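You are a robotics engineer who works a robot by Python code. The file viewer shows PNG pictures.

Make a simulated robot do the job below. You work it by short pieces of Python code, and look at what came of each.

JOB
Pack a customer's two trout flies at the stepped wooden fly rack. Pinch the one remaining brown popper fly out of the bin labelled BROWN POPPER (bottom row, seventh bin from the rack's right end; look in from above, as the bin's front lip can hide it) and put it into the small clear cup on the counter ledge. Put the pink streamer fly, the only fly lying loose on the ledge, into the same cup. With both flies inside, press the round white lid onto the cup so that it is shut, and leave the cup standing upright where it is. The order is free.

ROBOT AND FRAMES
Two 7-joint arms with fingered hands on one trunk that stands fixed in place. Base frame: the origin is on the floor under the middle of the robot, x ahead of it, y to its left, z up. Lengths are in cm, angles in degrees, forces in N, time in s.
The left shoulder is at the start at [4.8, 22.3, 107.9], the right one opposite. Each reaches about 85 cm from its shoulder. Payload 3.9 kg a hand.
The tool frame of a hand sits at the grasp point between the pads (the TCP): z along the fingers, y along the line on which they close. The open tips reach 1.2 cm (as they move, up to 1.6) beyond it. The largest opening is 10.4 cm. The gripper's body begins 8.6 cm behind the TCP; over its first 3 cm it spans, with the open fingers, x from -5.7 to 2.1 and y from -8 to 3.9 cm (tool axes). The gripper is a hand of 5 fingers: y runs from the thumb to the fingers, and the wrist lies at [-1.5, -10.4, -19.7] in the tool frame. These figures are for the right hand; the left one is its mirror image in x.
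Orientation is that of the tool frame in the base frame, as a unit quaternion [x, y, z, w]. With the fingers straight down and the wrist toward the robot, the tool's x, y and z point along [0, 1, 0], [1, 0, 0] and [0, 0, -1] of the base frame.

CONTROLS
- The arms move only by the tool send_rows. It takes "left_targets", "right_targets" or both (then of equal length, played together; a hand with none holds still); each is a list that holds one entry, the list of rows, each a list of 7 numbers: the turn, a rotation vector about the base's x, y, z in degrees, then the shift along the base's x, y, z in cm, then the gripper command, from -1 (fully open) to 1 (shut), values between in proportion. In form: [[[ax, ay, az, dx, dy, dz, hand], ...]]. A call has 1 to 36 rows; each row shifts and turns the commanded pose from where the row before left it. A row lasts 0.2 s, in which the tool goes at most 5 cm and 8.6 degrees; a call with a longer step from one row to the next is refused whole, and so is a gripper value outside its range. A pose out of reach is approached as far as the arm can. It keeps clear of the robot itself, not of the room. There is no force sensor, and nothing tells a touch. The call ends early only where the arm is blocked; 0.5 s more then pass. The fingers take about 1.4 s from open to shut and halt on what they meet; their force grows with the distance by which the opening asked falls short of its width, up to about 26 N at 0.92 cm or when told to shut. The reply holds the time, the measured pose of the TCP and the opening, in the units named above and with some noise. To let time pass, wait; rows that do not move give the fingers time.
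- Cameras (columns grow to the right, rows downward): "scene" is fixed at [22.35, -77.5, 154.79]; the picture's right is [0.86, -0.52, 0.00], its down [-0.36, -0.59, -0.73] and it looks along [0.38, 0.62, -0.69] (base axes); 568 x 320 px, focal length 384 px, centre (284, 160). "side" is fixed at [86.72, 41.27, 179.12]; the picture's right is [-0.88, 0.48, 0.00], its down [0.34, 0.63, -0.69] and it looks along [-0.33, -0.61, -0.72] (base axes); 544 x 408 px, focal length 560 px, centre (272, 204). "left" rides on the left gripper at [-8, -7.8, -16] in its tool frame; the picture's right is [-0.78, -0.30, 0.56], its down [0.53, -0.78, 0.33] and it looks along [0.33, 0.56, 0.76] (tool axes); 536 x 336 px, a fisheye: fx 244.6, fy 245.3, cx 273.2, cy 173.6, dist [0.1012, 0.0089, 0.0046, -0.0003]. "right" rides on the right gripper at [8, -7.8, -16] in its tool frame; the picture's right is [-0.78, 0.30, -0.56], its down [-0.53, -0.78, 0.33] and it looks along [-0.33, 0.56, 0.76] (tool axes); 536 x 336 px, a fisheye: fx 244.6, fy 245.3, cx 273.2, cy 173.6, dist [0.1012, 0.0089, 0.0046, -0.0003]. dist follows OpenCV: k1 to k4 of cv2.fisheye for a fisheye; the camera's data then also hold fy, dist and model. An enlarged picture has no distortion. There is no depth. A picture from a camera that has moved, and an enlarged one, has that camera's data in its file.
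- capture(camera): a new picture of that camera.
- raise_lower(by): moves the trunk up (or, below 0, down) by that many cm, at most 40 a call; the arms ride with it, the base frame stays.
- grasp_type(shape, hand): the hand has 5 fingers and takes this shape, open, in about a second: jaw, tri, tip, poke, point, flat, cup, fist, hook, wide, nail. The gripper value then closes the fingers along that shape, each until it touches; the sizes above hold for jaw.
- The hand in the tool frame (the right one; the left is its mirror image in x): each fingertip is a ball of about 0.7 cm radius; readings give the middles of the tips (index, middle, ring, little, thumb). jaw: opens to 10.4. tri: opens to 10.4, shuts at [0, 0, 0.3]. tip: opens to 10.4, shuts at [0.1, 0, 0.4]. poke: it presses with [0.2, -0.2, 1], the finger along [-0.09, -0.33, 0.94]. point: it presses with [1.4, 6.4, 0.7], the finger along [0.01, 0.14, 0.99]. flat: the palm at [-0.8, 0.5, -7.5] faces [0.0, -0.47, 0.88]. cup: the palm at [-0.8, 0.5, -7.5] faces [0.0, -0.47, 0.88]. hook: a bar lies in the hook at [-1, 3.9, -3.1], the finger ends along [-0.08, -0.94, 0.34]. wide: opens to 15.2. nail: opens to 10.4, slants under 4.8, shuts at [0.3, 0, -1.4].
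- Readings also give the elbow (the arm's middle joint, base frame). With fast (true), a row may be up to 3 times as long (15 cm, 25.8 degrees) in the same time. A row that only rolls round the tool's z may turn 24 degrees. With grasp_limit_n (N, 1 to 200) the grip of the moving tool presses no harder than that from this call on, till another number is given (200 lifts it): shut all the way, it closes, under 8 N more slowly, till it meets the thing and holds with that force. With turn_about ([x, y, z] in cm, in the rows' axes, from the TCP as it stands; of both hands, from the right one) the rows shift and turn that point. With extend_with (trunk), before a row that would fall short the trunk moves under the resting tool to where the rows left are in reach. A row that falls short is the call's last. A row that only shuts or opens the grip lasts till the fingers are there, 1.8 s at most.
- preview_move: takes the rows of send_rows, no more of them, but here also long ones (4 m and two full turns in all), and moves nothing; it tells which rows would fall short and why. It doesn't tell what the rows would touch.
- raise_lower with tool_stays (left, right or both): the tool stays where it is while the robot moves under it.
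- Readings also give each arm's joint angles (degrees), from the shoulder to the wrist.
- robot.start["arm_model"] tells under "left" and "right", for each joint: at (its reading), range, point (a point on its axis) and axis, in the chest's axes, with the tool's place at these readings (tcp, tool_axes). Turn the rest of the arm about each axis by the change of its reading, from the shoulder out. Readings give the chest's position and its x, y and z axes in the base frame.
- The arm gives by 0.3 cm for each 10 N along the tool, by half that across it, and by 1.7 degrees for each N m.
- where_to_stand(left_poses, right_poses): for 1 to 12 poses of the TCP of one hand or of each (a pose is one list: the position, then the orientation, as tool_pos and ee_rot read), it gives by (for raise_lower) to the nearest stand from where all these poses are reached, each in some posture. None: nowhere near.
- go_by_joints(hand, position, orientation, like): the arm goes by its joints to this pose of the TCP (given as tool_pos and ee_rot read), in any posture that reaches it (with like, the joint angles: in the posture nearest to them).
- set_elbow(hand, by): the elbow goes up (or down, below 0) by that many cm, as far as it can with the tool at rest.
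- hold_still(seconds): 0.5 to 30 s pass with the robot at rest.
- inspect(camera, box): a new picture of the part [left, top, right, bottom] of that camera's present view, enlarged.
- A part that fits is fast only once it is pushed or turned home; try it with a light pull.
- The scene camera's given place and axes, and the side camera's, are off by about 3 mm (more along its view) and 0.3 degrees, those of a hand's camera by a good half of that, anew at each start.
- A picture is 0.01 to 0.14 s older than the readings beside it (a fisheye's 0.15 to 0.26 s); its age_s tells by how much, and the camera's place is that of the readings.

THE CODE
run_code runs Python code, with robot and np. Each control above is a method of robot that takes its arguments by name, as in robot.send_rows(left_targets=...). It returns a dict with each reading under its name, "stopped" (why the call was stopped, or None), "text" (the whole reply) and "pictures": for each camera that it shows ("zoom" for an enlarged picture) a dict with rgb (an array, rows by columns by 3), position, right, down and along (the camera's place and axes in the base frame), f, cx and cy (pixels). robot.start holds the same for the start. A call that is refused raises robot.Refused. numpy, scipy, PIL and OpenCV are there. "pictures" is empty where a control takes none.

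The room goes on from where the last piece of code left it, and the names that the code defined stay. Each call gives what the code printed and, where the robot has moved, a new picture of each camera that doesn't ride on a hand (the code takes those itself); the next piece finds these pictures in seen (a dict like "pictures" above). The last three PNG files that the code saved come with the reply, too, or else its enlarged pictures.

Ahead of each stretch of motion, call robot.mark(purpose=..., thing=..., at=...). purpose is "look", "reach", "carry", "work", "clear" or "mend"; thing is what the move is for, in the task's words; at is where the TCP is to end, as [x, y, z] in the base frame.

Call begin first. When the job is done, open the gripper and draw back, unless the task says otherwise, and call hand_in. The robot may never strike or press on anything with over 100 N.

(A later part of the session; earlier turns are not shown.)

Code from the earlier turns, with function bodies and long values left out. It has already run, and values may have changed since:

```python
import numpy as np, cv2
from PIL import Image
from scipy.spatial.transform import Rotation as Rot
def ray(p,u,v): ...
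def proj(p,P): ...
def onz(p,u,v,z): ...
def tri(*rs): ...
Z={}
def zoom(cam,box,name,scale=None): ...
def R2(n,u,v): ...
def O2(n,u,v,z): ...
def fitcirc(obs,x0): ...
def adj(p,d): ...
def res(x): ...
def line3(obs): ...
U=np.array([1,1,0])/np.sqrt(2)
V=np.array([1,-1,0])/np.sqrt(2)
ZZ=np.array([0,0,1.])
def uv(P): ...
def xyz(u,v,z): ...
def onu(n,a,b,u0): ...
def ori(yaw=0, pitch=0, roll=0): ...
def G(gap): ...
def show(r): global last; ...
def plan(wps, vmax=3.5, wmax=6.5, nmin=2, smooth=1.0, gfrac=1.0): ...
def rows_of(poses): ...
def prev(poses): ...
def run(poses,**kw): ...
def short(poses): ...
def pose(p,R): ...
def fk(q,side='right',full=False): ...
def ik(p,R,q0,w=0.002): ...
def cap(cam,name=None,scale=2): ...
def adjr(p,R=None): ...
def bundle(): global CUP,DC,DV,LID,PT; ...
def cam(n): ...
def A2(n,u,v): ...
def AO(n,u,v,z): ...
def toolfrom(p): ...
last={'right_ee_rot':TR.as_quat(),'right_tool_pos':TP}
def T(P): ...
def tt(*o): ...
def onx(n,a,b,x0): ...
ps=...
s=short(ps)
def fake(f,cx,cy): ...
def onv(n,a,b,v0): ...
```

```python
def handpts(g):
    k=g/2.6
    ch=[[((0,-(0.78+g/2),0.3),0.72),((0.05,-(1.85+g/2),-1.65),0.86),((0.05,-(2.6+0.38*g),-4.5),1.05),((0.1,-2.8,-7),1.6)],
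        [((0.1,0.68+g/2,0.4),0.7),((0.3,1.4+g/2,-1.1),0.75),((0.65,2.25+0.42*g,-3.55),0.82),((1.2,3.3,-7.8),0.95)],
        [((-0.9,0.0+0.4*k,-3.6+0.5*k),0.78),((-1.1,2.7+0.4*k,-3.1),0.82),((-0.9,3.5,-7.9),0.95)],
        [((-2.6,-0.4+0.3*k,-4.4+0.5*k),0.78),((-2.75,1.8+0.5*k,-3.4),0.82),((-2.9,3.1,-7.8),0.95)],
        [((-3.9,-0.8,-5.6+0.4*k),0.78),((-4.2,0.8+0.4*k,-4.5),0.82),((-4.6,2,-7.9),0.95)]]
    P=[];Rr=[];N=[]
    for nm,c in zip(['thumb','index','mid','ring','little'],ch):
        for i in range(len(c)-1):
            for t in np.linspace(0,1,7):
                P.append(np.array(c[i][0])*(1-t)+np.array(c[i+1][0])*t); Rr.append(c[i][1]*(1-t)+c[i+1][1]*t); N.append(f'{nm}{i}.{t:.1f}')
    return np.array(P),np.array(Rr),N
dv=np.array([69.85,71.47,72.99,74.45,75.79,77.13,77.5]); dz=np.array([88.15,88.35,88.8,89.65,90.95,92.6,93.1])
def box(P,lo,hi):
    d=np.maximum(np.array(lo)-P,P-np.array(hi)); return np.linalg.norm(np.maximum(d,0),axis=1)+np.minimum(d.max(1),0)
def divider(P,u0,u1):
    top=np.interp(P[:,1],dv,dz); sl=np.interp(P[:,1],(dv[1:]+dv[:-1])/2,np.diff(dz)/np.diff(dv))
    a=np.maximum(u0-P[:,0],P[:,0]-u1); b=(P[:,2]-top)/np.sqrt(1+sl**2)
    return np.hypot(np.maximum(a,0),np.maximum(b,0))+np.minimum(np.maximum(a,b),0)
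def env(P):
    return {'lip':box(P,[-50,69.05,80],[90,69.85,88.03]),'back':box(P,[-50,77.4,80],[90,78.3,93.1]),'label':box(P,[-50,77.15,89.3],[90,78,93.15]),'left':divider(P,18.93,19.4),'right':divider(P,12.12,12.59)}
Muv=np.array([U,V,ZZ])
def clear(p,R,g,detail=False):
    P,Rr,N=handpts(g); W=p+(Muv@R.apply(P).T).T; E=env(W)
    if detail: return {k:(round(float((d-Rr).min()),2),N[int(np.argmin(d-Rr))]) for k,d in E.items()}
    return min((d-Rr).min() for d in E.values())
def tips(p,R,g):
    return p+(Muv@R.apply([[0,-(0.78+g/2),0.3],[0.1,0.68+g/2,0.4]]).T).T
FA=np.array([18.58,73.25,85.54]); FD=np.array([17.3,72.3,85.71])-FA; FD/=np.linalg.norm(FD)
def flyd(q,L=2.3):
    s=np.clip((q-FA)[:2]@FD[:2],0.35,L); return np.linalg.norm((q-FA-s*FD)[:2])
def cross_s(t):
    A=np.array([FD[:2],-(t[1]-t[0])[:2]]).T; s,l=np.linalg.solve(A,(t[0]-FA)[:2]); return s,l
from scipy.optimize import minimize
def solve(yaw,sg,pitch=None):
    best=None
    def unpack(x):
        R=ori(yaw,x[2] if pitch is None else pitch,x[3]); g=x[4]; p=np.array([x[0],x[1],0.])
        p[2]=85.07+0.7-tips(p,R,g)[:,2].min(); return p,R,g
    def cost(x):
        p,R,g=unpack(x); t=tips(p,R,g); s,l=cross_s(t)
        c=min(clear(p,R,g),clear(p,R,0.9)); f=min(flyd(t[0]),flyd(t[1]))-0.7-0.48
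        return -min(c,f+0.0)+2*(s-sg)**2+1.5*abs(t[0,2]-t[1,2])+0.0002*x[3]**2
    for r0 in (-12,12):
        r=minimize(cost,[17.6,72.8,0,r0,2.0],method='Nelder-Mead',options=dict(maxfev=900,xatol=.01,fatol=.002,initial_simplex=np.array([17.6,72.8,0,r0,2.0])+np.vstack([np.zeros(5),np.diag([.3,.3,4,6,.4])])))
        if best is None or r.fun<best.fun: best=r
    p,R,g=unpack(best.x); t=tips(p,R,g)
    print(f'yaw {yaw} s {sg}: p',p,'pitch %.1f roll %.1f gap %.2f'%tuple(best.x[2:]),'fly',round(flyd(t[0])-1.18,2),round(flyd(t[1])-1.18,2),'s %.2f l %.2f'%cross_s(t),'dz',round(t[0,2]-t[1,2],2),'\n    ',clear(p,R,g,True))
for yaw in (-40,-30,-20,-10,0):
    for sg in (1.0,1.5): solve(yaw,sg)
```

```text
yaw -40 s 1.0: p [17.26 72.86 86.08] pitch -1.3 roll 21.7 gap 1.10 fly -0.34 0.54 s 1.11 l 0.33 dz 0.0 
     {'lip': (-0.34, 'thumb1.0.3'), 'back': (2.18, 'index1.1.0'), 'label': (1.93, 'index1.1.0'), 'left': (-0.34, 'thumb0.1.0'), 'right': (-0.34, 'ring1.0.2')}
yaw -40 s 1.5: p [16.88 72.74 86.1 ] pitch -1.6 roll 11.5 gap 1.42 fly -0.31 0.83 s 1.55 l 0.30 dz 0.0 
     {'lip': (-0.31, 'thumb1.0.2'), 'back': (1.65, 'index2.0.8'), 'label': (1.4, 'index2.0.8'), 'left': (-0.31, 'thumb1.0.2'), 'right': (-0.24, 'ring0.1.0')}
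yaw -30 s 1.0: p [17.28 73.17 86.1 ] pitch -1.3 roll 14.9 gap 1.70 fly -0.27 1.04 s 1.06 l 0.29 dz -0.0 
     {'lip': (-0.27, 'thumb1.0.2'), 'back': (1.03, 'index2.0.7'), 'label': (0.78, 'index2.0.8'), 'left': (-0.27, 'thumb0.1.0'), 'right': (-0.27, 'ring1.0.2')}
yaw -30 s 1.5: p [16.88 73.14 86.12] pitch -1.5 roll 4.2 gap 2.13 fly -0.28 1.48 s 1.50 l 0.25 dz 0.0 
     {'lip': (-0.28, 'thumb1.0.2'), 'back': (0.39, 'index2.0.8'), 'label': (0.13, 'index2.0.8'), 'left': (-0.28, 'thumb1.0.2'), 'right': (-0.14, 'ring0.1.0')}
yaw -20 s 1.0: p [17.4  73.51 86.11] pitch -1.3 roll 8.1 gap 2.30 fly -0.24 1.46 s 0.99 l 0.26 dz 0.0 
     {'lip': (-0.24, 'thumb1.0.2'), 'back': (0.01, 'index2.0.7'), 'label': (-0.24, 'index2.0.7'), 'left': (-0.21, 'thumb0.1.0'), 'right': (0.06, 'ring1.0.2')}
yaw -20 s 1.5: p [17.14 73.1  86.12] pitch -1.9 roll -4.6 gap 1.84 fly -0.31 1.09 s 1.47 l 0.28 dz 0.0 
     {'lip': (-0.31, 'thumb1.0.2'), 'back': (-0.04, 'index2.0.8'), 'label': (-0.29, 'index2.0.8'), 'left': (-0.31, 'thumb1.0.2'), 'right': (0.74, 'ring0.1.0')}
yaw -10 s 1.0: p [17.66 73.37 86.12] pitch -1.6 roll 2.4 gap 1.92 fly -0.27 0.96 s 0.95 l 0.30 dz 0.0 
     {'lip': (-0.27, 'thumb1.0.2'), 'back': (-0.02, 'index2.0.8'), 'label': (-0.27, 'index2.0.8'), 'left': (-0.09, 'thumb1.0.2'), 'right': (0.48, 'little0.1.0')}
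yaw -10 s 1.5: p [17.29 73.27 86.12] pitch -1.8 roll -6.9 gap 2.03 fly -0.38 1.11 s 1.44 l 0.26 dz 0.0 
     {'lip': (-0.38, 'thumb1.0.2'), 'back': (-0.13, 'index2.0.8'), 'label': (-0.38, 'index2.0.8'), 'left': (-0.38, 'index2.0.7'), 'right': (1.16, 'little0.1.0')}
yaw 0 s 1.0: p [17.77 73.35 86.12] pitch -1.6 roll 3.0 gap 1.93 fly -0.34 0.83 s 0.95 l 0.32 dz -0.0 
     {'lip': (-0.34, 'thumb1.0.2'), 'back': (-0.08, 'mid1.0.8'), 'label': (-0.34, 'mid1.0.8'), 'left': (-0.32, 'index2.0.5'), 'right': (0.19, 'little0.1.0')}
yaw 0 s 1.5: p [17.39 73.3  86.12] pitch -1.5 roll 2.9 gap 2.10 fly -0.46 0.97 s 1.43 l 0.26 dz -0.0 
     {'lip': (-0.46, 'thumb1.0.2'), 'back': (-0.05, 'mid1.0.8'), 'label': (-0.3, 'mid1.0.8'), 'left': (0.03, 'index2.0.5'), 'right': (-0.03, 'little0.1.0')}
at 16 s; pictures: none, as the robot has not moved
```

```python
def solve2(yaw,g,pitch,margin=0.08):
    def unpack(x):
        R=ori(yaw,pitch,x[2]); p=np.array([x[0],x[1],0.]); p[2]=85.07+0.7-tips(p,R,g)[:,2].min(); return p,R
    def cost(x):
        p,R=unpack(x); t=tips(p,R,g)
        c=min(clear(p,R,g),clear(p,R,0.9))
        return -min(flyd(t[0]),flyd(t[1]))*(1 if cross_s(t)[1]>0 else -1)+8*max(0,margin-c)
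    best=None
    for r0 in (5,15):
        x0=np.array([17.4,73.4,r0]); r=minimize(cost,x0,method='Nelder-Mead',options=dict(maxfev=500,xatol=.01,fatol=.002,initial_simplex=x0+np.vstack([np.zeros(3),np.diag([.3,.3,5])])))
        if best is None or r.fun<best.fun: best=r
    p,R=unpack(best.x); t=tips(p,R,g)
    print(f'yaw {yaw} g {g} pitch {pitch}: p',p,'roll %.1f'%best.x[2],'fly',round(flyd(t[0])-1.18,2),round(flyd(t[1])-1.18,2),'s %.2f l %.2f'%cross_s(t),'dz',round(t[0,2]-t[1,2],2),'thumb',t[0],'\n    ',{k:v[0] for k,v in clear(p,R,g,True).items()})
print(Muv@ori(0,10,0).apply([0,0,-1]),Muv@ori(0,0,10).apply([0,0,-1]))
for yaw in (-35,-25,-15):
    for pitch in (-1.5,4,9): solve2(yaw,1.5,pitch)
```

```text
[0.   0.17 0.98] [-0.17 -0.    0.98]
yaw -35 g 1.5 pitch -1.5: p [16.32 72.95 86.14] roll -1.6 fly -0.76 1.36 s 2.03 l 0.14 dz 0.03 thumb [17.19 71.7  85.8 ] 
     {'lip': 0.03, 'back': 0.29, 'label': 0.03, 'left': 0.03, 'right': 0.03}
yaw -35 g 1.5 pitch 4: p [16.69 72.66 86.27] roll 0.9 fly -0.29 0.87 s 1.86 l 0.30 dz 0.3 thumb [17.58 71.4  86.07] 
     {'lip': -0.06, 'back': 0.19, 'label': -0.06, 'left': -0.06, 'right': -0.03}
yaw -35 g 1.5 pitch 9: p [16.97 72.38 86.38] roll 3.3 fly 0.11 0.43 s 1.76 l 0.45 dz 0.56 thumb [17.87 71.11 86.33] 
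     {'lip': -0.14, 'back': 0.09, 'label': -0.14, 'left': -0.14, 'right': -0.14}
yaw -25 g 1.5 pitch -1.5: p [16.99 73.27 86.12] roll 4.7 fly -0.65 1.17 s 1.43 l 0.19 dz 0.01 thumb [17.66 71.9  85.78] 
     {'lip': -0.0, 'back': 0.26, 'label': 0.0, 'left': -0.0, 'right': -0.0}
yaw -25 g 1.5 pitch 4: p [17.34 72.95 86.25] roll 9.0 fly -0.15 0.65 s 1.20 l 0.36 dz 0.29 thumb [18.02 71.56 86.06] 
     {'lip': -0.11, 'back': 0.15, 'label': -0.11, 'left': -0.11, 'right': -0.11}
yaw -25 g 1.5 pitch 9: p [17.67 72.69 86.35] roll 13.0 fly 0.25 0.19 s 0.96 l 0.51 dz 0.52 thumb [18.34 71.29 86.29] 
     {'lip': -0.2, 'back': 0.04, 'label': -0.2, 'left': -0.19, 'right': -0.2}
yaw -15 g 1.5 pitch -1.5: p [17.69 73.45 86.1 ] roll 11.8 fly -0.43 0.83 s 0.77 l 0.28 dz 0.0 thumb [18.15 72.   85.77] 
     {'lip': -0.04, 'back': 0.21, 'label': -0.04, 'left': -0.04, 'right': -0.04}
yaw -15 g 1.5 pitch 4: p [17.97 73.   86.23] roll 14.4 fly 0.11 0.27 s 0.56 l 0.48 dz 0.27 thumb [18.42 71.52 86.04] 
     {'lip': -0.21, 'back': 0.04, 'label': -0.21, 'left': -0.21, 'right': -0.21}
yaw -15 g 1.5 pitch 9: p [17.73 72.59 86.34] roll 14.9 fly 0.3 -0.04 s 0.91 l 0.56 dz 0.52 thumb [18.15 71.09 86.29] 
     {'lip': -0.37, 'back': -0.13, 'label': -0.37, 'left': 0.06, 'right': -0.37}
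at 16 s; pictures: none, as the robot has not moved
```

```python
def solve3(yaw,g,pitch):
    def unpack(x):
        R=ori(yaw,pitch,x[2]); p=np.array([x[0],x[1],0.]); p[2]=85.07+0.7-tips(p,R,g)[:,2].min(); return p,R
    def cost(x):
        p,R=unpack(x); return -min(clear(p,R,g),clear(p,R,0.9))
    best=None
    for r0 in (-5,10):
        x0=np.array([17.,73.5,r0]); r=minimize(cost,x0,method='Nelder-Mead',options=dict(maxfev=500,xatol=.01,fatol=.002,initial_simplex=x0+np.vstack([np.zeros(3),np.diag([.3,.3,5])])))
        if best is None or r.fun<best.fun: best=r
    p,R=unpack(best.x); t=tips(p,R,g)
    print(f'yaw {yaw} g {g} pitch {pitch}: p',p,'roll %.1f'%best.x[2],'fly',round(flyd(t[0])-1.18,2),round(flyd(t[1])-1.18,2),'dz',round(t[0,2]-t[1,2],2),'thumb',t[0],'\n    ',{k:(v[0],v[1]) for k,v in clear(p,R,g,True).items()})
for yaw in (-45,-30,-15,0,15):
    for pitch in (-2,-7): solve3(yaw,1.6,pitch)
```

```text
yaw -45 g 1.6 pitch -2: p [15.68 72.36 86.13] roll -11.2 fly -0.49 1.43 dz 0.01 thumb [16.74 71.2  85.78] 
     {'lip': (-0.06, 'thumb1.0.2'), 'back': (0.18, 'index2.1.0'), 'label': (-0.06, 'index2.1.0'), 'left': (-0.06, 'thumb1.0.3'), 'right': (-0.06, 'mid0.1.0')}
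yaw -45 g 1.6 pitch -7: p [15.42 72.57 86.25] roll -12.1 fly -0.62 1.78 dz -0.25 thumb [16.43 71.42 85.77] 
     {'lip': (0.02, 'thumb1.0.2'), 'back': (0.39, 'index2.0.8'), 'label': (0.13, 'index2.0.8'), 'left': (0.02, 'thumb1.0.5'), 'right': (0.02, 'mid0.1.0')}
yaw -30 g 1.6 pitch -2: p [16.61 73.12 86.12] roll -0.1 fly -0.69 1.36 dz -0.01 thumb [17.39 71.76 85.77] 
     {'lip': (-0.03, 'thumb1.0.2'), 'back': (0.23, 'index2.0.8'), 'label': (-0.03, 'index2.0.8'), 'left': (-0.03, 'thumb1.0.3'), 'right': (-0.03, 'ring0.1.0')}
yaw -30 g 1.6 pitch -7: p [16.22 73.42 86.26] roll -2.5 fly -1.15 1.86 dz -0.27 thumb [16.97 72.08 85.77] 
     {'lip': (0.12, 'thumb1.0.3'), 'back': (0.37, 'index2.0.7'), 'label': (0.12, 'index2.0.7'), 'left': (0.12, 'thumb1.0.3'), 'right': (0.12, 'ring0.1.0')}
yaw -15 g 1.6 pitch -2: p [17.61 73.51 86.12] roll 11.8 fly -0.48 0.98 dz -0.03 thumb [18.08 72.01 85.77] 
     {'lip': (-0.04, 'thumb1.0.2'), 'back': (0.21, 'index2.0.8'), 'label': (-0.04, 'index2.0.8'), 'left': (0.02, 'thumb0.1.0'), 'right': (-0.04, 'little0.1.0')}
yaw -15 g 1.6 pitch -7: p [17.46 73.9  86.25] roll 11.9 fly -0.91 1.42 dz -0.29 thumb [17.96 72.45 85.77] 
     {'lip': (0.09, 'thumb1.0.3'), 'back': (0.34, 'index1.1.0'), 'label': (0.09, 'index1.1.0'), 'left': (0.09, 'thumb0.1.0'), 'right': (0.09, 'ring1.0.2')}
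yaw 0 g 1.6 pitch -2: p [17.04 73.32 86.12] roll -3.4 fly -0.91 0.95 dz -0.0 thumb [17.02 71.76 85.77] 
     {'lip': (-0.22, 'thumb1.0.2'), 'back': (0.03, 'mid1.0.8'), 'label': (-0.22, 'mid1.0.8'), 'left': (-0.22, 'index2.0.5'), 'right': (0.42, 'little0.1.0')}
yaw 0 g 1.6 pitch -7: p [16.64 73.75 86.26] roll 1.1 fly -0.86 1.53 dz -0.28 thumb [16.65 72.22 85.77] 
     {'lip': (-0.03, 'thumb1.0.3'), 'back': (0.22, 'mid1.0.7'), 'label': (-0.03, 'mid1.0.7'), 'left': (0.69, 'index2.0.3'), 'right': (0.19, 'little0.1.0')}
yaw 15 g 1.6 pitch -2: p [14.39 73.69 86.13] roll -21.4 fly 1.72 2.62 dz 0.03 thumb [13.86 72.2  85.8 ] 
     {'lip': (-0.06, 'thumb1.0.3'), 'back': (0.19, 'mid0.1.0'), 'label': (-0.06, 'mid0.1.0'), 'left': (-0.04, 'index2.0.7'), 'right': (0.19, 'ring0.0.7')}
yaw 15 g 1.6 pitch -7: p [14.29 73.99 86.22] roll -23.8 fly 1.94 2.91 dz -0.21 thumb [13.7  72.56 85.77] 
     {'lip': (-0.02, 'thumb1.0.3'), 'back': (0.23, 'mid0.1.0'), 'label': (-0.02, 'mid0.1.0'), 'left': (0.11, 'index2.0.5'), 'right': (0.25, 'ring0.0.8')}
at 16 s; pictures: none, as the robot has not moved
```

```python
_old=handpts
def handpts(g):
    k=g/2.6
    ch=[[((0,-(0.78+g/2),0.3),0.72),((0.05,-(1.85+g/2),-1.65),0.85),((0.05,-(2.6+0.38*g),-4.5),1.05),((0.1,-2.8,-7),1.6)],
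        [((0.1,0.68+g/2,0.4),0.7),((0.3,1.4+g/2,-1.1),0.75),((0.65,2.25+0.42*g,-3.55),0.82),((1.2,3.15,-7.8),0.9)],
        [((-0.9,0.0+0.4*k,-3.6+0.5*k),0.78),((-1.1,2.7+0.4*k,-3.1),0.8),((-0.9,3.25,-7.9),0.9)],
        [((-2.6,-0.4+0.3*k,-4.4+0.5*k),0.78),((-2.75,1.8+0.5*k,-3.4),0.8),((-2.9,3.0,-7.8),0.9)],
        [((-3.9,-0.8,-5.6+0.4*k),0.78),((-4.2,0.8+0.4*k,-4.5),0.8),((-4.6,2,-7.9),0.9)]]
    P=[];Rr=[];N=[]
    for nm,c in zip(['thumb','index','mid','ring','little'],ch):
        for i in range(len(c)-1):
            for t in np.linspace(0,1,7):
                P.append(np.array(c[i][0])*(1-t)+np.array(c[i+1][0])*t); Rr.append(c[i][1]*(1-t)+c[i+1][1]*t); N.append(f'{nm}{i}.{t:.1f}')
    return np.array(P),np.array(Rr),N
def report(p,yaw,pitch,roll,g):
    R=ori(yaw,pitch,roll); p=np.array(p,float); t=tips(p,R,g)
    print(p,yaw,pitch,roll,g,'fly',round(flyd(t[0])-1.18,2),round(flyd(t[1])-1.18,2),'s %.2f l %.2f'%cross_s(t),'tips',t[0],t[1],'\n    ',clear(p,R,g,True))
for yaw in (-25,-20,-15):
    for pitch in (0,3): solve2(yaw,1.4,pitch,margin=0.03)
```

```text
yaw -25 g 1.4 pitch 0: p [16.98 73.16 86.16] roll 3.8 fly -0.61 1.03 s 1.48 l 0.20 dz 0.09 thumb [17.62 71.83 85.86] 
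     {'lip': 0.03, 'back': 0.29, 'label': 0.04, 'left': 0.03, 'right': 0.03}
yaw -25 g 1.4 pitch 3: p [17.18 73.   86.23] roll 6.6 fly -0.34 0.75 s 1.35 l 0.30 dz 0.24 thumb [17.83 71.65 86.01] 
     {'lip': 0.0, 'back': 0.26, 'label': 0.0, 'left': 0.0, 'right': 0.0}
yaw -20 g 1.4 pitch 0: p [17.39 73.33 86.15] roll 9.4 fly -0.52 0.87 s 1.07 l 0.24 dz 0.08 thumb [17.94 71.95 85.85] 
     {'lip': 0.03, 'back': 0.32, 'label': 0.07, 'left': 0.03, 'right': 0.03}
yaw -20 g 1.4 pitch 3: p [17.55 73.13 86.21] roll 11.5 fly -0.26 0.59 s 0.96 l 0.34 dz 0.22 thumb [18.1  71.74 85.99] 
     {'lip': -0.02, 'back': 0.23, 'label': -0.02, 'left': -0.02, 'right': -0.02}
yaw -15 g 1.4 pitch 0: p [17.67 73.37 86.14] roll 11.5 fly -0.42 0.71 s 0.81 l 0.29 dz 0.08 thumb [18.11 71.95 85.85] 
     {'lip': 0.0, 'back': 0.26, 'label': 0.0, 'left': 0.02, 'right': 0.0}
yaw -15 g 1.4 pitch 3: p [17.85 73.11 86.21] roll 12.8 fly -0.1 0.38 s 0.67 l 0.42 dz 0.22 thumb [18.29 71.68 85.99] 
     {'lip': -0.08, 'back': 0.17, 'label': -0.08, 'left': -0.08, 'right': -0.07}
at 16 s; pictures: none, as the robot has not moved
```

```python
RB=ori(-20,3,11.5)
PB=np.array([17.52,73.1,86.2])
wps=[(xyz(35.5,62.0,90.6),ori(),G(0.6)),(xyz(20.5,67.5,91.8),ori(-16,2,9),G(1.4)),(xyz(17.45,72.9,91.0),RB,G(1.4)),(xyz(17.45,73.05,88.0),RB,G(1.4))]
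ps=plan(wps,vmax=2.4,smooth=0.6)
_env=env
def env(P):
    E=_env(P); E['others']=np.min([divider(P,18.93+6.81*k,19.4+6.81*k) for k in (-2,1,2,3)],axis=0); return E
for p,R,g in ps: print(uv(p),round(clear(uv(p),R,1.4),2))
s=short(ps); print(s)
```

```text
[36.17 61.58 88.17] 2.29
[35.83 61.79 89.37] 2.23
[34.73 62.28 90.56] 1.98
[32.65 63.05 90.83] 1.56
[30.49 63.84 91.  ] 2.46
[28.33 64.63 91.17] 2.62
[26.17 65.42 91.35] 2.06
[24.02 66.21 91.52] 2.66
[21.86 67.   91.69] 2.61
[20.12 68.28 91.67] 2.41
[18.96 70.23 91.4 ] 1.83
[17.88 72.14 91.02] 1.16
[17.46 72.95 89.75] 0.56
[17.45 73.03 88.5 ] 0.21
[17.45 73.05 88.  ] 0.17
every row is in reach
at 16 s; pictures: scene, side
```

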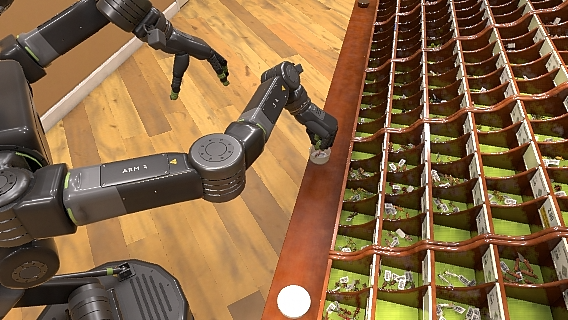

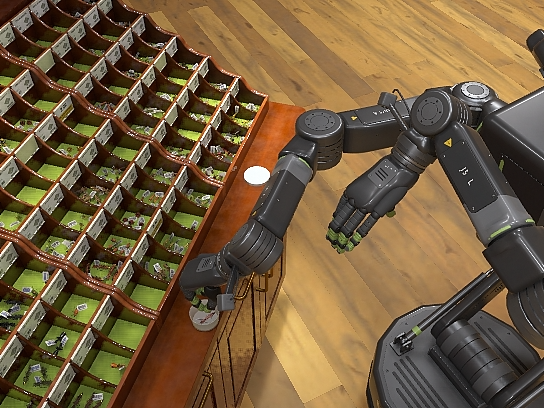

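```python
robot.mark(purpose='reach',thing='brown popper fly',at=[float(a) for a in xyz(*PB)])
ps=ps[:12]+[(xyz(17.5,72.8,90.4),RB,G(1.4)),(xyz(17.45,73.0,89.6),RB,G(1.4)),(xyz(17.45,73.05,88.9),RB,G(1.4)),(xyz(17.45,73.05,88.4),RB,G(1.4)),(xyz(17.45,73.05,88.2),RB,G(1.4))]
run(ps,grasp_limit_n=2)
zoom('side',[160,180,225,240],'s_hand2',2)
zoom('right',[215,150,345,280],'r_hand2',2)
zoom('scene',[325,175,390,230],'c_hand2',2)
```

```text
t 19.9 stopped None uvz [17.38 73.11 88.1 ] err [-0.07  0.06 -0.1 ] rot err [ 0.   -0.11  0.14] gap 1.32
 tips [[0.09, 1.29, 0.36], [-0.85, -0.34, -4.69], [-2.54, -0.67, -5.45], [-3.6, -0.84, -6.15], [0.0, -1.37, 0.31]] 
 joints [93.0, 49.7, -83.3, 79.2, 51.5, -85.0, 98.4] elbow [27.63, -46.02, 106.41] chest [0.98, -0.36, 108.47]
s_hand2 (408, 544, 3) {'position': [86.72, 41.27, 179.12], 'right': [-0.878, 0.478, 0.0], 'down': [0.345, 0.633, -0.693], 'along': [-0.331, -0.608, -0.721], 'f': 3811.3, 'cx': 812.6, 'cy': 163.2, 'age_s': 0.1}
r_hand2 (536, 536, 3) {'position': [65.01, -31.11, 105.7], 'right': [-0.649, -0.663, 0.374], 'down': [-0.758, 0.52, -0.393], 'along': [0.066, -0.538, -0.84], 'f': 947.3, 'cx': 238.8, 'cy': 95.0, 'age_s': 0.207}
c_hand2 (320, 568, 3) {'position': [22.35, -77.5, 154.79], 'right': [0.856, -0.517, 0.0], 'down': [-0.356, -0.589, -0.725], 'along': [0.375, 0.621, -0.688], 'f': 2234.1, 'cx': -143.6, 'cy': -87.3, 'age_s': 0.059}
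at 20 s; pictures: scene, side, s_hand2.png, r_hand2.png, c_hand2.png
```

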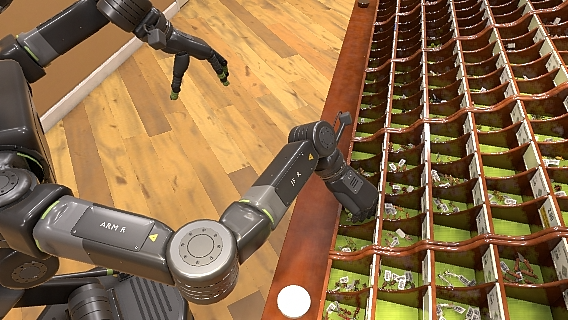

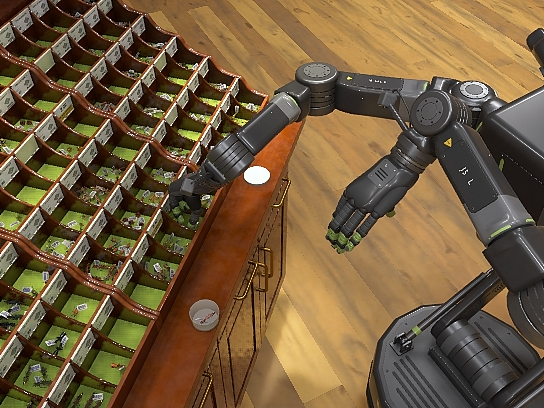

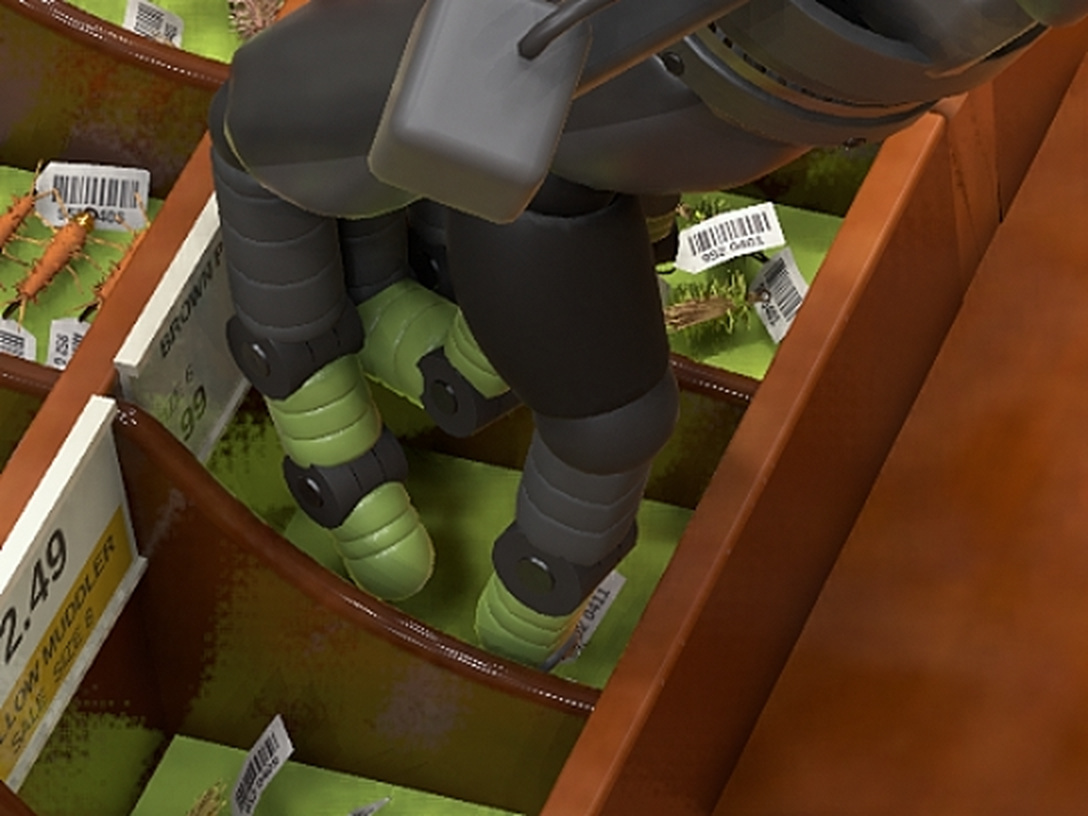

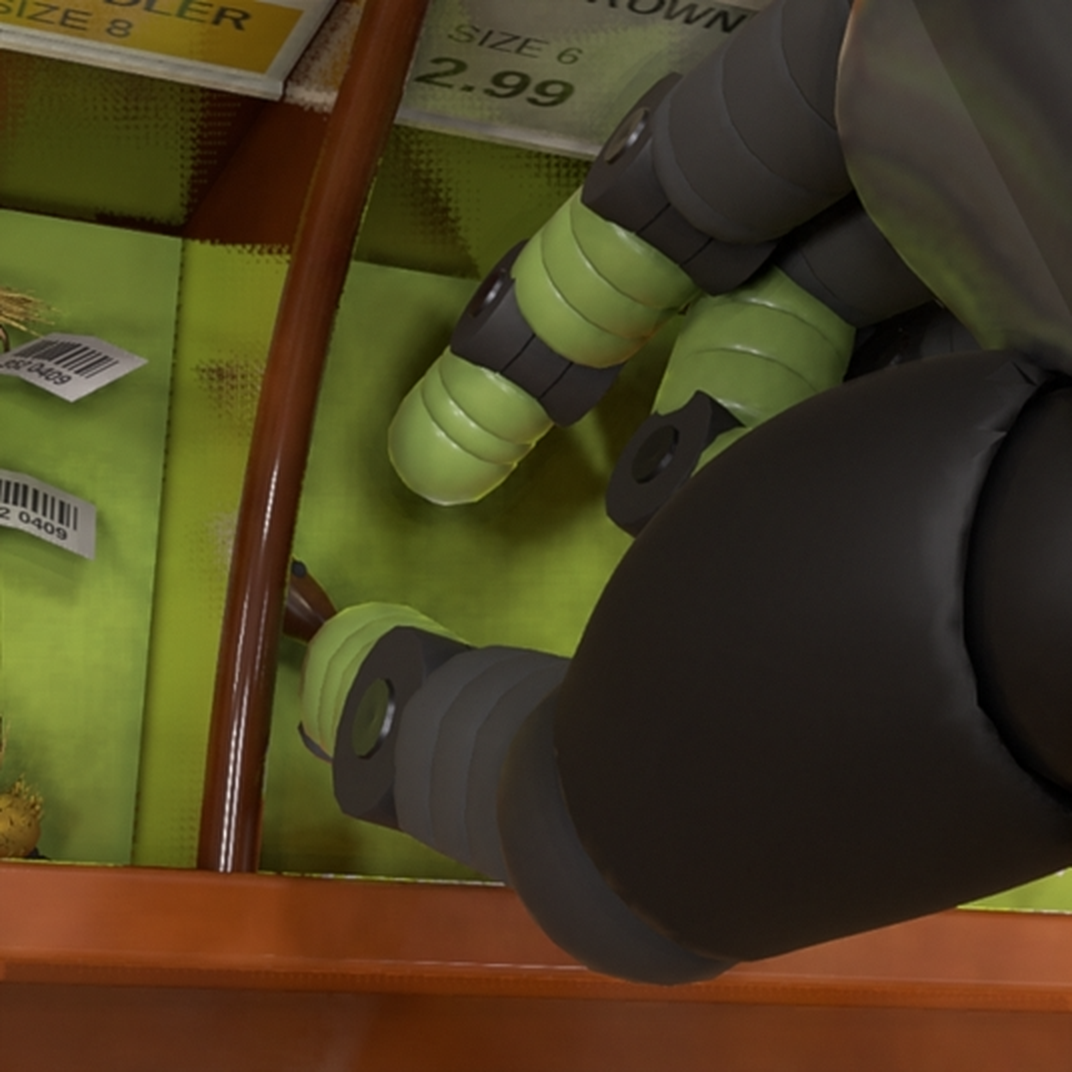

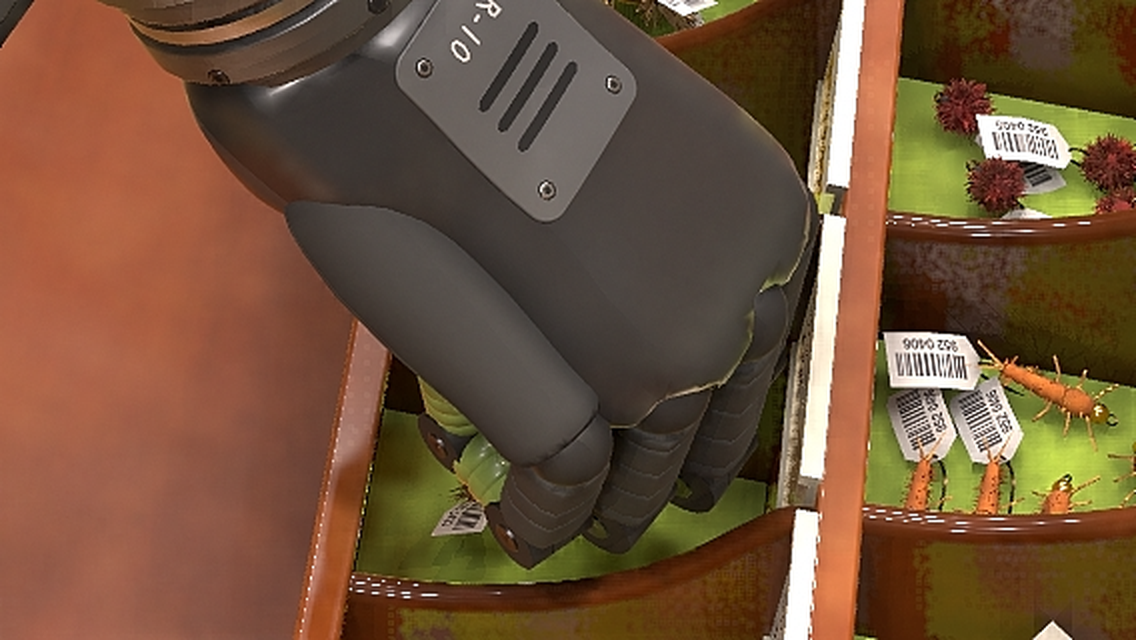

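```python
TP=np.array(last['right_tool_pos']); TR=Rot.from_quat(last['right_ee_rot'])
print('eyeR',2*proj(cam('r_hand2'),xyz(18.13,73.21,85.87)),'obs 299,569')
print('lip',uv(AO('r_hand2',260,873,88.02)),uv(AO('r_hand2',960,908,88.02)),'floor back',uv(AO('r_hand2',352,261,85.07)),'neighbour floor edge',uv(AO('r_hand2',182,238,85.07)),uv(AO('r_hand2',133,860,85.07)))
def overlay(n,g,out):
    p=cam(n); im=cv2.resize(Z[n]['rgb'],None,fx=2,fy=2,interpolation=cv2.INTER_CUBIC).copy()
    P,Rr,N=handpts(g)
    for q,r_,nm in zip(P,Rr,N):
        if nm.endswith('.0.0') or nm.endswith('.1.0'):
            W=TP+TR.apply(q); c=2*proj(p,W); d=(W-p['position'])@p['along']
            cv2.circle(im,(int(c[0]),int(c[1])),int(2*p['f']*r_/d),(0,255,255),1)
    Image.fromarray(im).save(out)
overlay('s_hand2',1.2,'o1.png');overlay('r_hand2',1.2,'o2.png');overlay('c_hand2',1.2,'o3.png')
```

```text
eyeR [299.7  567.17] obs 299,569
lip [19.   69.79 88.02] [11.39 69.79 88.02] floor back [17.42 77.32 85.07] neighbour floor edge [19.57 77.26 85.07] [19.55 70.15 85.07]
at 20 s; pictures: o1.png, o2.png, o3.png
```

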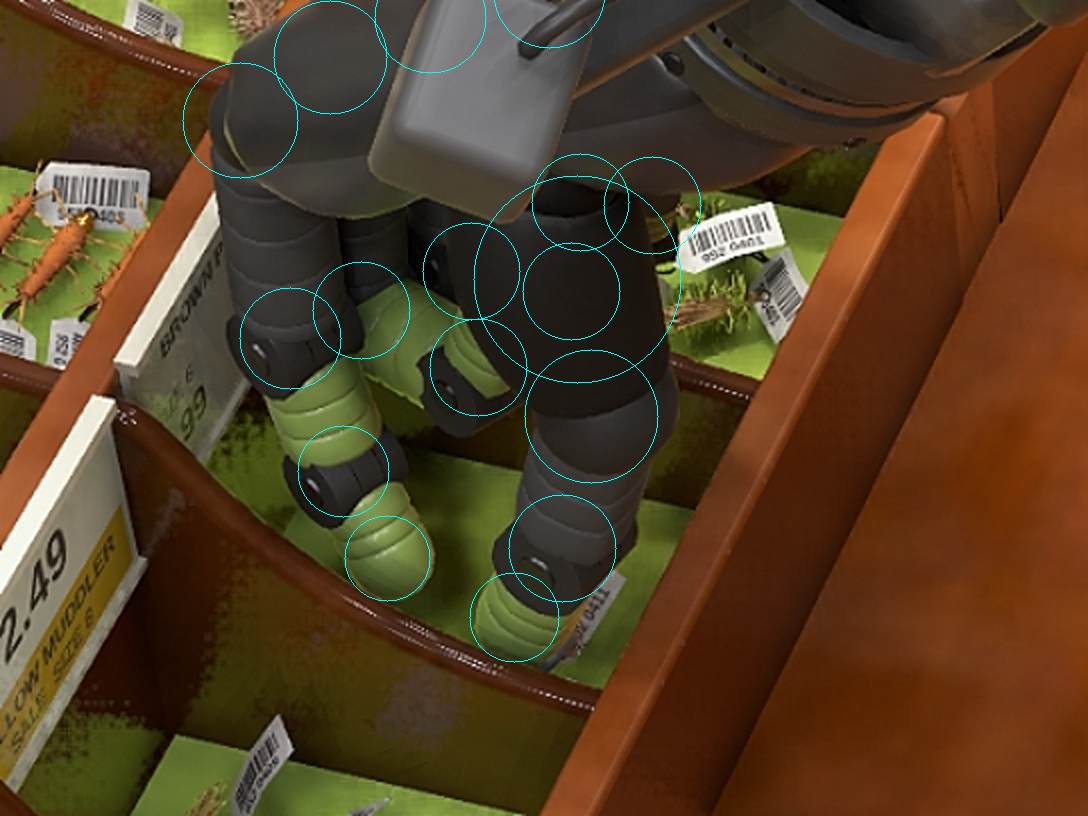

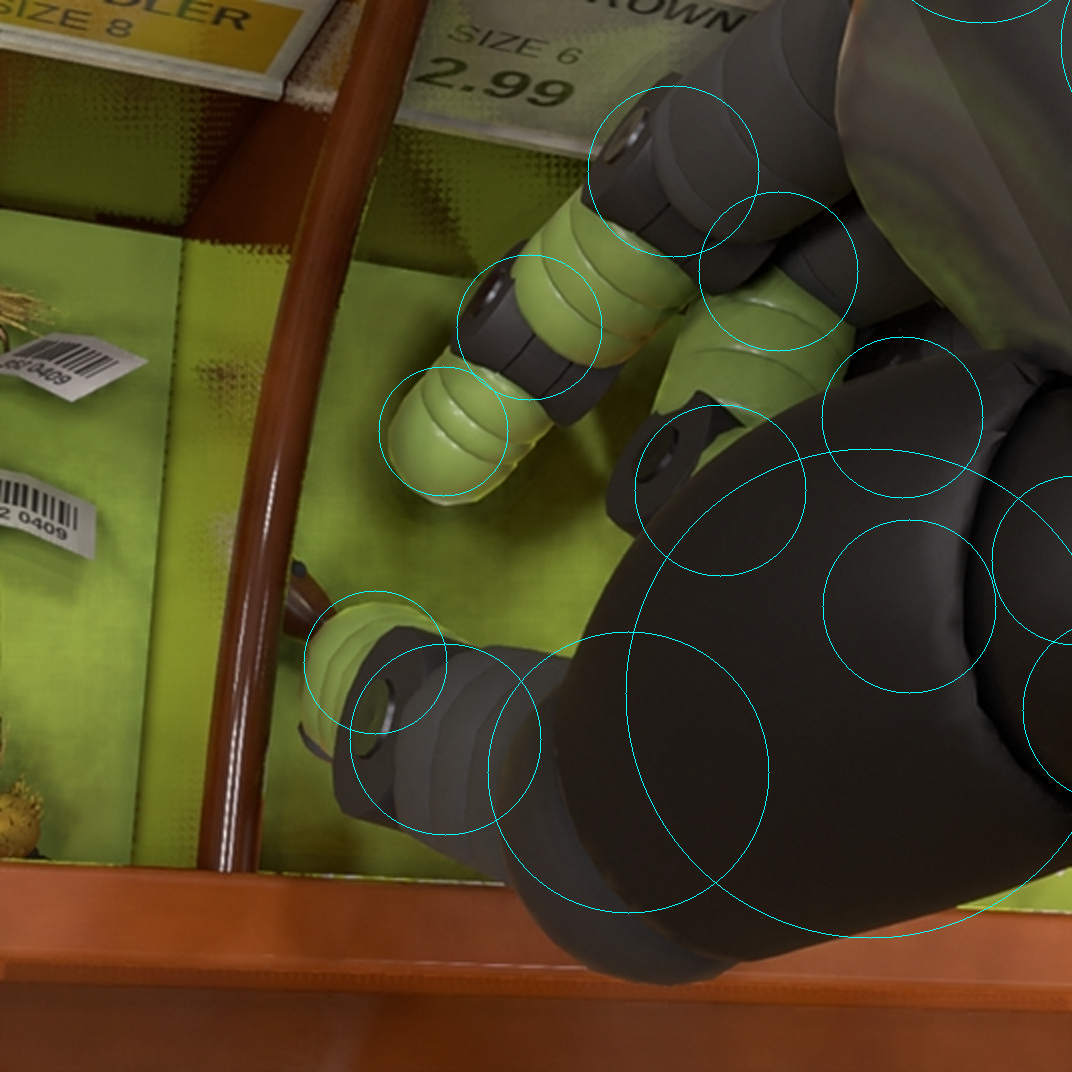

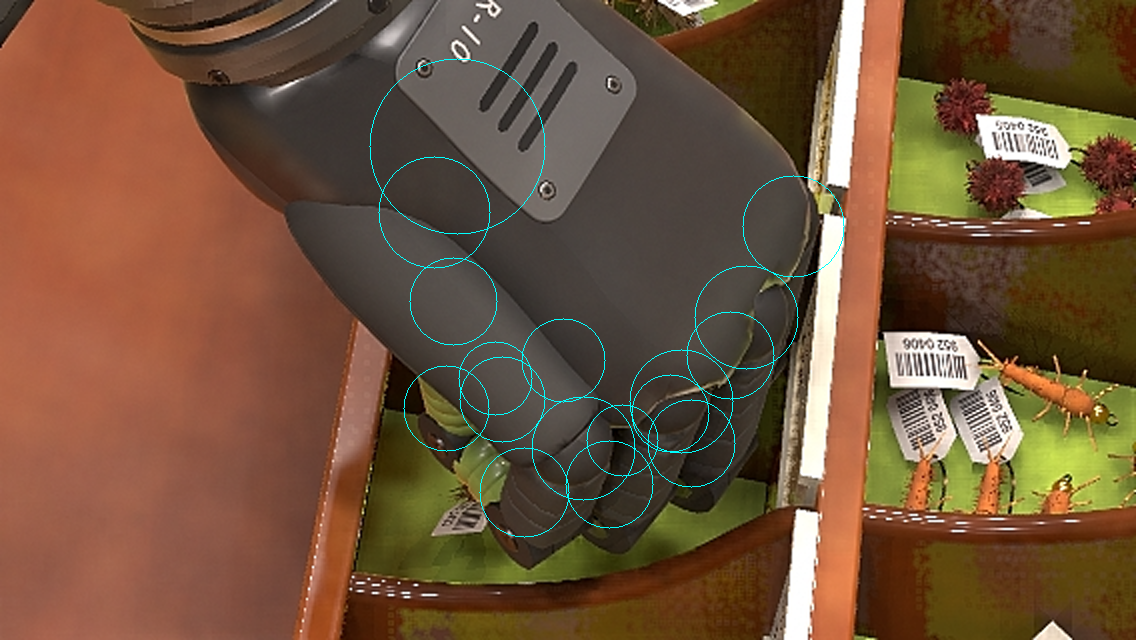

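```python
def handpts(g):
    k=g/2.6
    ch=[[((0,-(0.78+g/2),0.3),0.72),((0.05,-(1.92+g/2),-1.65),0.85),((0.05,-(2.75+0.38*g),-4.5),1.1),((0.1,-2.8,-7),1.6)],
        [((0.1,0.68+g/2,0.4),0.7),((0.25,1.35+g/2,-1.1),0.77),((0.55,2.2+0.42*g,-3.5),0.85),((1.1,2.7,-7.6),0.9)],
        [((-0.9,0.15+0.4*k,-3.35+0.5*k),0.8),((-1.1,2.7+0.4*k,-2.8),0.8),((-0.9,3.2,-7.7),0.9)],
        [((-2.6,-0.3+0.3*k,-4.1+0.5*k),0.8),((-2.75,1.85+0.5*k,-3.1),0.8),((-2.9,3.0,-7.7),0.9)],
        [((-3.95,-0.8,-5.2+0.4*k),0.8),((-4.25,0.85+0.4*k,-4.15),0.8),((-4.6,2,-7.9),0.9)]]
    P=[];Rr=[];N=[]
    for nm,c in zip(['thumb','index','mid','ring','little'],ch):
        for i in range(len(c)-1):
            for t in np.linspace(0,1,7):
                P.append(np.array(c[i][0])*(1-t)+np.array(c[i+1][0])*t); Rr.append(c[i][1]*(1-t)+c[i+1][1]*t); N.append(f'{nm}{i}.{t:.1f}')
    return np.array(P),np.array(Rr),N
def env(P):
    return {'lip':box(P,[-50,69.05,80],[90,69.81,88.03]),'back':box(P,[-50,77.35,80],[90,78.3,93.1]),'label':box(P,[-50,77.13,89.3],[90,78,93.15]),'left':divider(P,18.93,19.55),'right':divider(P,11.97,12.59)}
for yaw in (-20,-15,-10):
    for pitch in (0,4,8): solve2(yaw,1.25,pitch,margin=0.03)
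report([17.52,73.1,86.2],-20,3,11.5,1.25)
```

```text
yaw -20 g 1.25 pitch 0: p [17.37 73.3  86.15] roll 9.1 fly -0.58 0.79 s 1.10 l 0.23 dz 0.08 thumb [17.89 72.   85.85] 
     {'lip': 0.03, 'back': 0.64, 'label': 0.42, 'left': 0.03, 'right': 0.03}
yaw -20 g 1.25 pitch 4: p [17.41 73.04 86.24] roll 8.0 fly -0.33 0.52 s 1.15 l 0.33 dz 0.27 thumb [17.93 71.71 86.04] 
     {'lip': 0.03, 'back': 0.41, 'label': 0.19, 'left': 0.03, 'right': 0.03}
yaw -20 g 1.25 pitch 8: p [17.55 72.83 86.33] roll 8.5 fly -0.07 0.23 s 1.07 l 0.44 dz 0.46 thumb [18.06 71.48 86.23] 
     {'lip': -0.02, 'back': 0.2, 'label': -0.02, 'left': -0.02, 'right': -0.02}
yaw -15 g 1.25 pitch 0: p [17.51 73.32 86.16] roll 6.8 fly -0.55 0.68 s 1.03 l 0.25 dz 0.09 thumb [17.91 71.97 85.86] 
     {'lip': 0.03, 'back': 0.48, 'label': 0.26, 'left': 0.03, 'right': 0.03}
yaw -15 g 1.25 pitch 4: p [17.57 73.07 86.25] roll 6.5 fly -0.3 0.4 s 1.03 l 0.36 dz 0.28 thumb [17.96 71.7  86.05] 
     {'lip': 0.03, 'back': 0.25, 'label': 0.03, 'left': 0.03, 'right': 0.04}
yaw -15 g 1.25 pitch 8: p [17.72 72.77 86.33] roll 8.7 fly 0.03 0.03 s 0.92 l 0.50 dz 0.46 thumb [18.11 71.39 86.23] 
     {'lip': -0.11, 'back': 0.11, 'label': -0.11, 'left': 0.01, 'right': -0.11}
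yaw -10 g 1.25 pitch 0: p [17.66 73.33 86.16] roll 4.4 fly -0.53 0.58 s 0.94 l 0.27 dz 0.09 thumb [17.93 71.95 85.86] 
     {'lip': 0.03, 'back': 0.29, 'label': 0.07, 'left': 0.03, 'right': 0.03}
yaw -10 g 1.25 pitch 4: p [17.87 73.02 86.25] roll 6.6 fly -0.13 0.17 s 0.74 l 0.45 dz 0.28 thumb [18.14 71.62 86.05] 
     {'lip': -0.06, 'back': 0.16, 'label': -0.06, 'left': -0.06, 'right': -0.05}
yaw -10 g 1.25 pitch 8: p [17.54 72.64 86.33] roll 7.8 fly -0.02 -0.02 s 1.16 l 0.50 dz 0.46 thumb [17.81 71.24 86.23] 
     {'lip': -0.24, 'back': -0.02, 'label': -0.24, 'left': 0.36, 'right': -0.23}
[17.52 73.1  86.2 ] -20 3 11.5 1.25 fly -0.32 0.51 s 1.00 l 0.34 tips [18.05 71.78 85.98] [17.26 74.37 85.76] 
     {'lip': (-0.03, 'thumb1.0.2'), 'back': (0.6, 'index2.0.8'), 'label': (0.38, 'index2.0.8'), 'left': (0.01, 'thumb0.1.0'), 'right': (-0.16, 'little0.1.0')}
at 20 s; pictures: none, as the robot has not moved
```

```python
report([17.55,72.9,86.35],-19,7,8.5,1.25); report([17.35,73.32,86.1],-20,-1,8.5,1.25)
ps=plan([(xyz(17.58,72.86,87.2),ori(-19,7,8.8),G(1.4)),(xyz(17.58,72.86,86.42),ori(-19,7,8.5),G(1.4)),(xyz(17.38,73.28,86.15),ori(-20,-0.5,8.5),G(1.4))],vmax=0.45,wmax=2.5,smooth=0.5)
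print(len(ps))
run(ps)
zoom('side',[160,185,220,240],'s_hand2',2)
zoom('right',[235,180,315,260],'r_hand2',2)
zoom('scene',[325,185,385,230],'c_hand2',2)
```

```text
[17.55 72.9  86.35] -19 7 8.5 1.25 fly -0.14 0.29 s 1.06 l 0.41 tips [18.03 71.55 86.22] [17.32 74.14 85.81] 
     {'lip': (0.0, 'thumb0.1.0'), 'back': (0.21, 'index2.0.8'), 'label': (-0.01, 'index2.0.8'), 'left': (-0.0, 'thumb0.1.0'), 'right': (0.02, 'ring1.0.3')}
[17.35 73.32 86.1 ] -20 -1 8.5 1.25 fly -0.61 0.82 s 1.11 l 0.22 tips [17.87 72.02 85.78] [17.05 74.61 85.74] 
     {'lip': (0.01, 'thumb1.0.2'), 'back': (0.67, 'index1.1.0'), 'label': (0.45, 'index1.1.0'), 'left': (0.01, 'thumb1.0.2'), 'right': (0.06, 'little0.1.0')}
9
t 22.1 stopped None uvz [17.48 73.19 86.33] err [ 0.1  -0.09  0.18] rot err [0.1  0.18 0.06] gap 1.55
 tips [[0.02, 1.41, 0.4], [-0.85, -0.34, -4.69], [-2.49, -0.77, -5.6], [-3.6, -0.84, -6.15], [-0.12, -1.49, 0.3]] 
 joints [93.3, 47.4, -87.2, 77.5, 49.2, -85.5, 99.6] elbow [28.23, -45.19, 106.24] chest [1.03, -0.18, 108.3]
s_hand2 (408, 544, 3) {'position': [86.72, 41.27, 179.12], 'right': [-0.878, 0.478, 0.0], 'down': [0.345, 0.633, -0.693], 'along': [-0.331, -0.608, -0.721], 'f': 4157.8, 'cx': 880.3, 'cy': 140.9, 'age_s': 0.102}
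r_hand2 (536, 536, 3) {'position': [65.91, -29.88, 103.03], 'right': [-0.644, -0.627, 0.438], 'down': [-0.764, 0.498, -0.411], 'along': [0.04, -0.6, -0.799], 'f': 1581.6, 'cx': 255.7, 'cy': -41.8, 'age_s': 0.209}
c_hand2 (320, 568, 3) {'position': [22.35, -77.5, 154.79], 'right': [0.856, -0.517, 0.0], 'down': [-0.356, -0.589, -0.725], 'along': [0.375, 0.621, -0.688], 'f': 2730.6, 'cx': -220.9, 'cy': -177.8, 'age_s': 0.061}
at 22 s; pictures: scene, side, s_hand2.png, r_hand2.png, c_hand2.png
```

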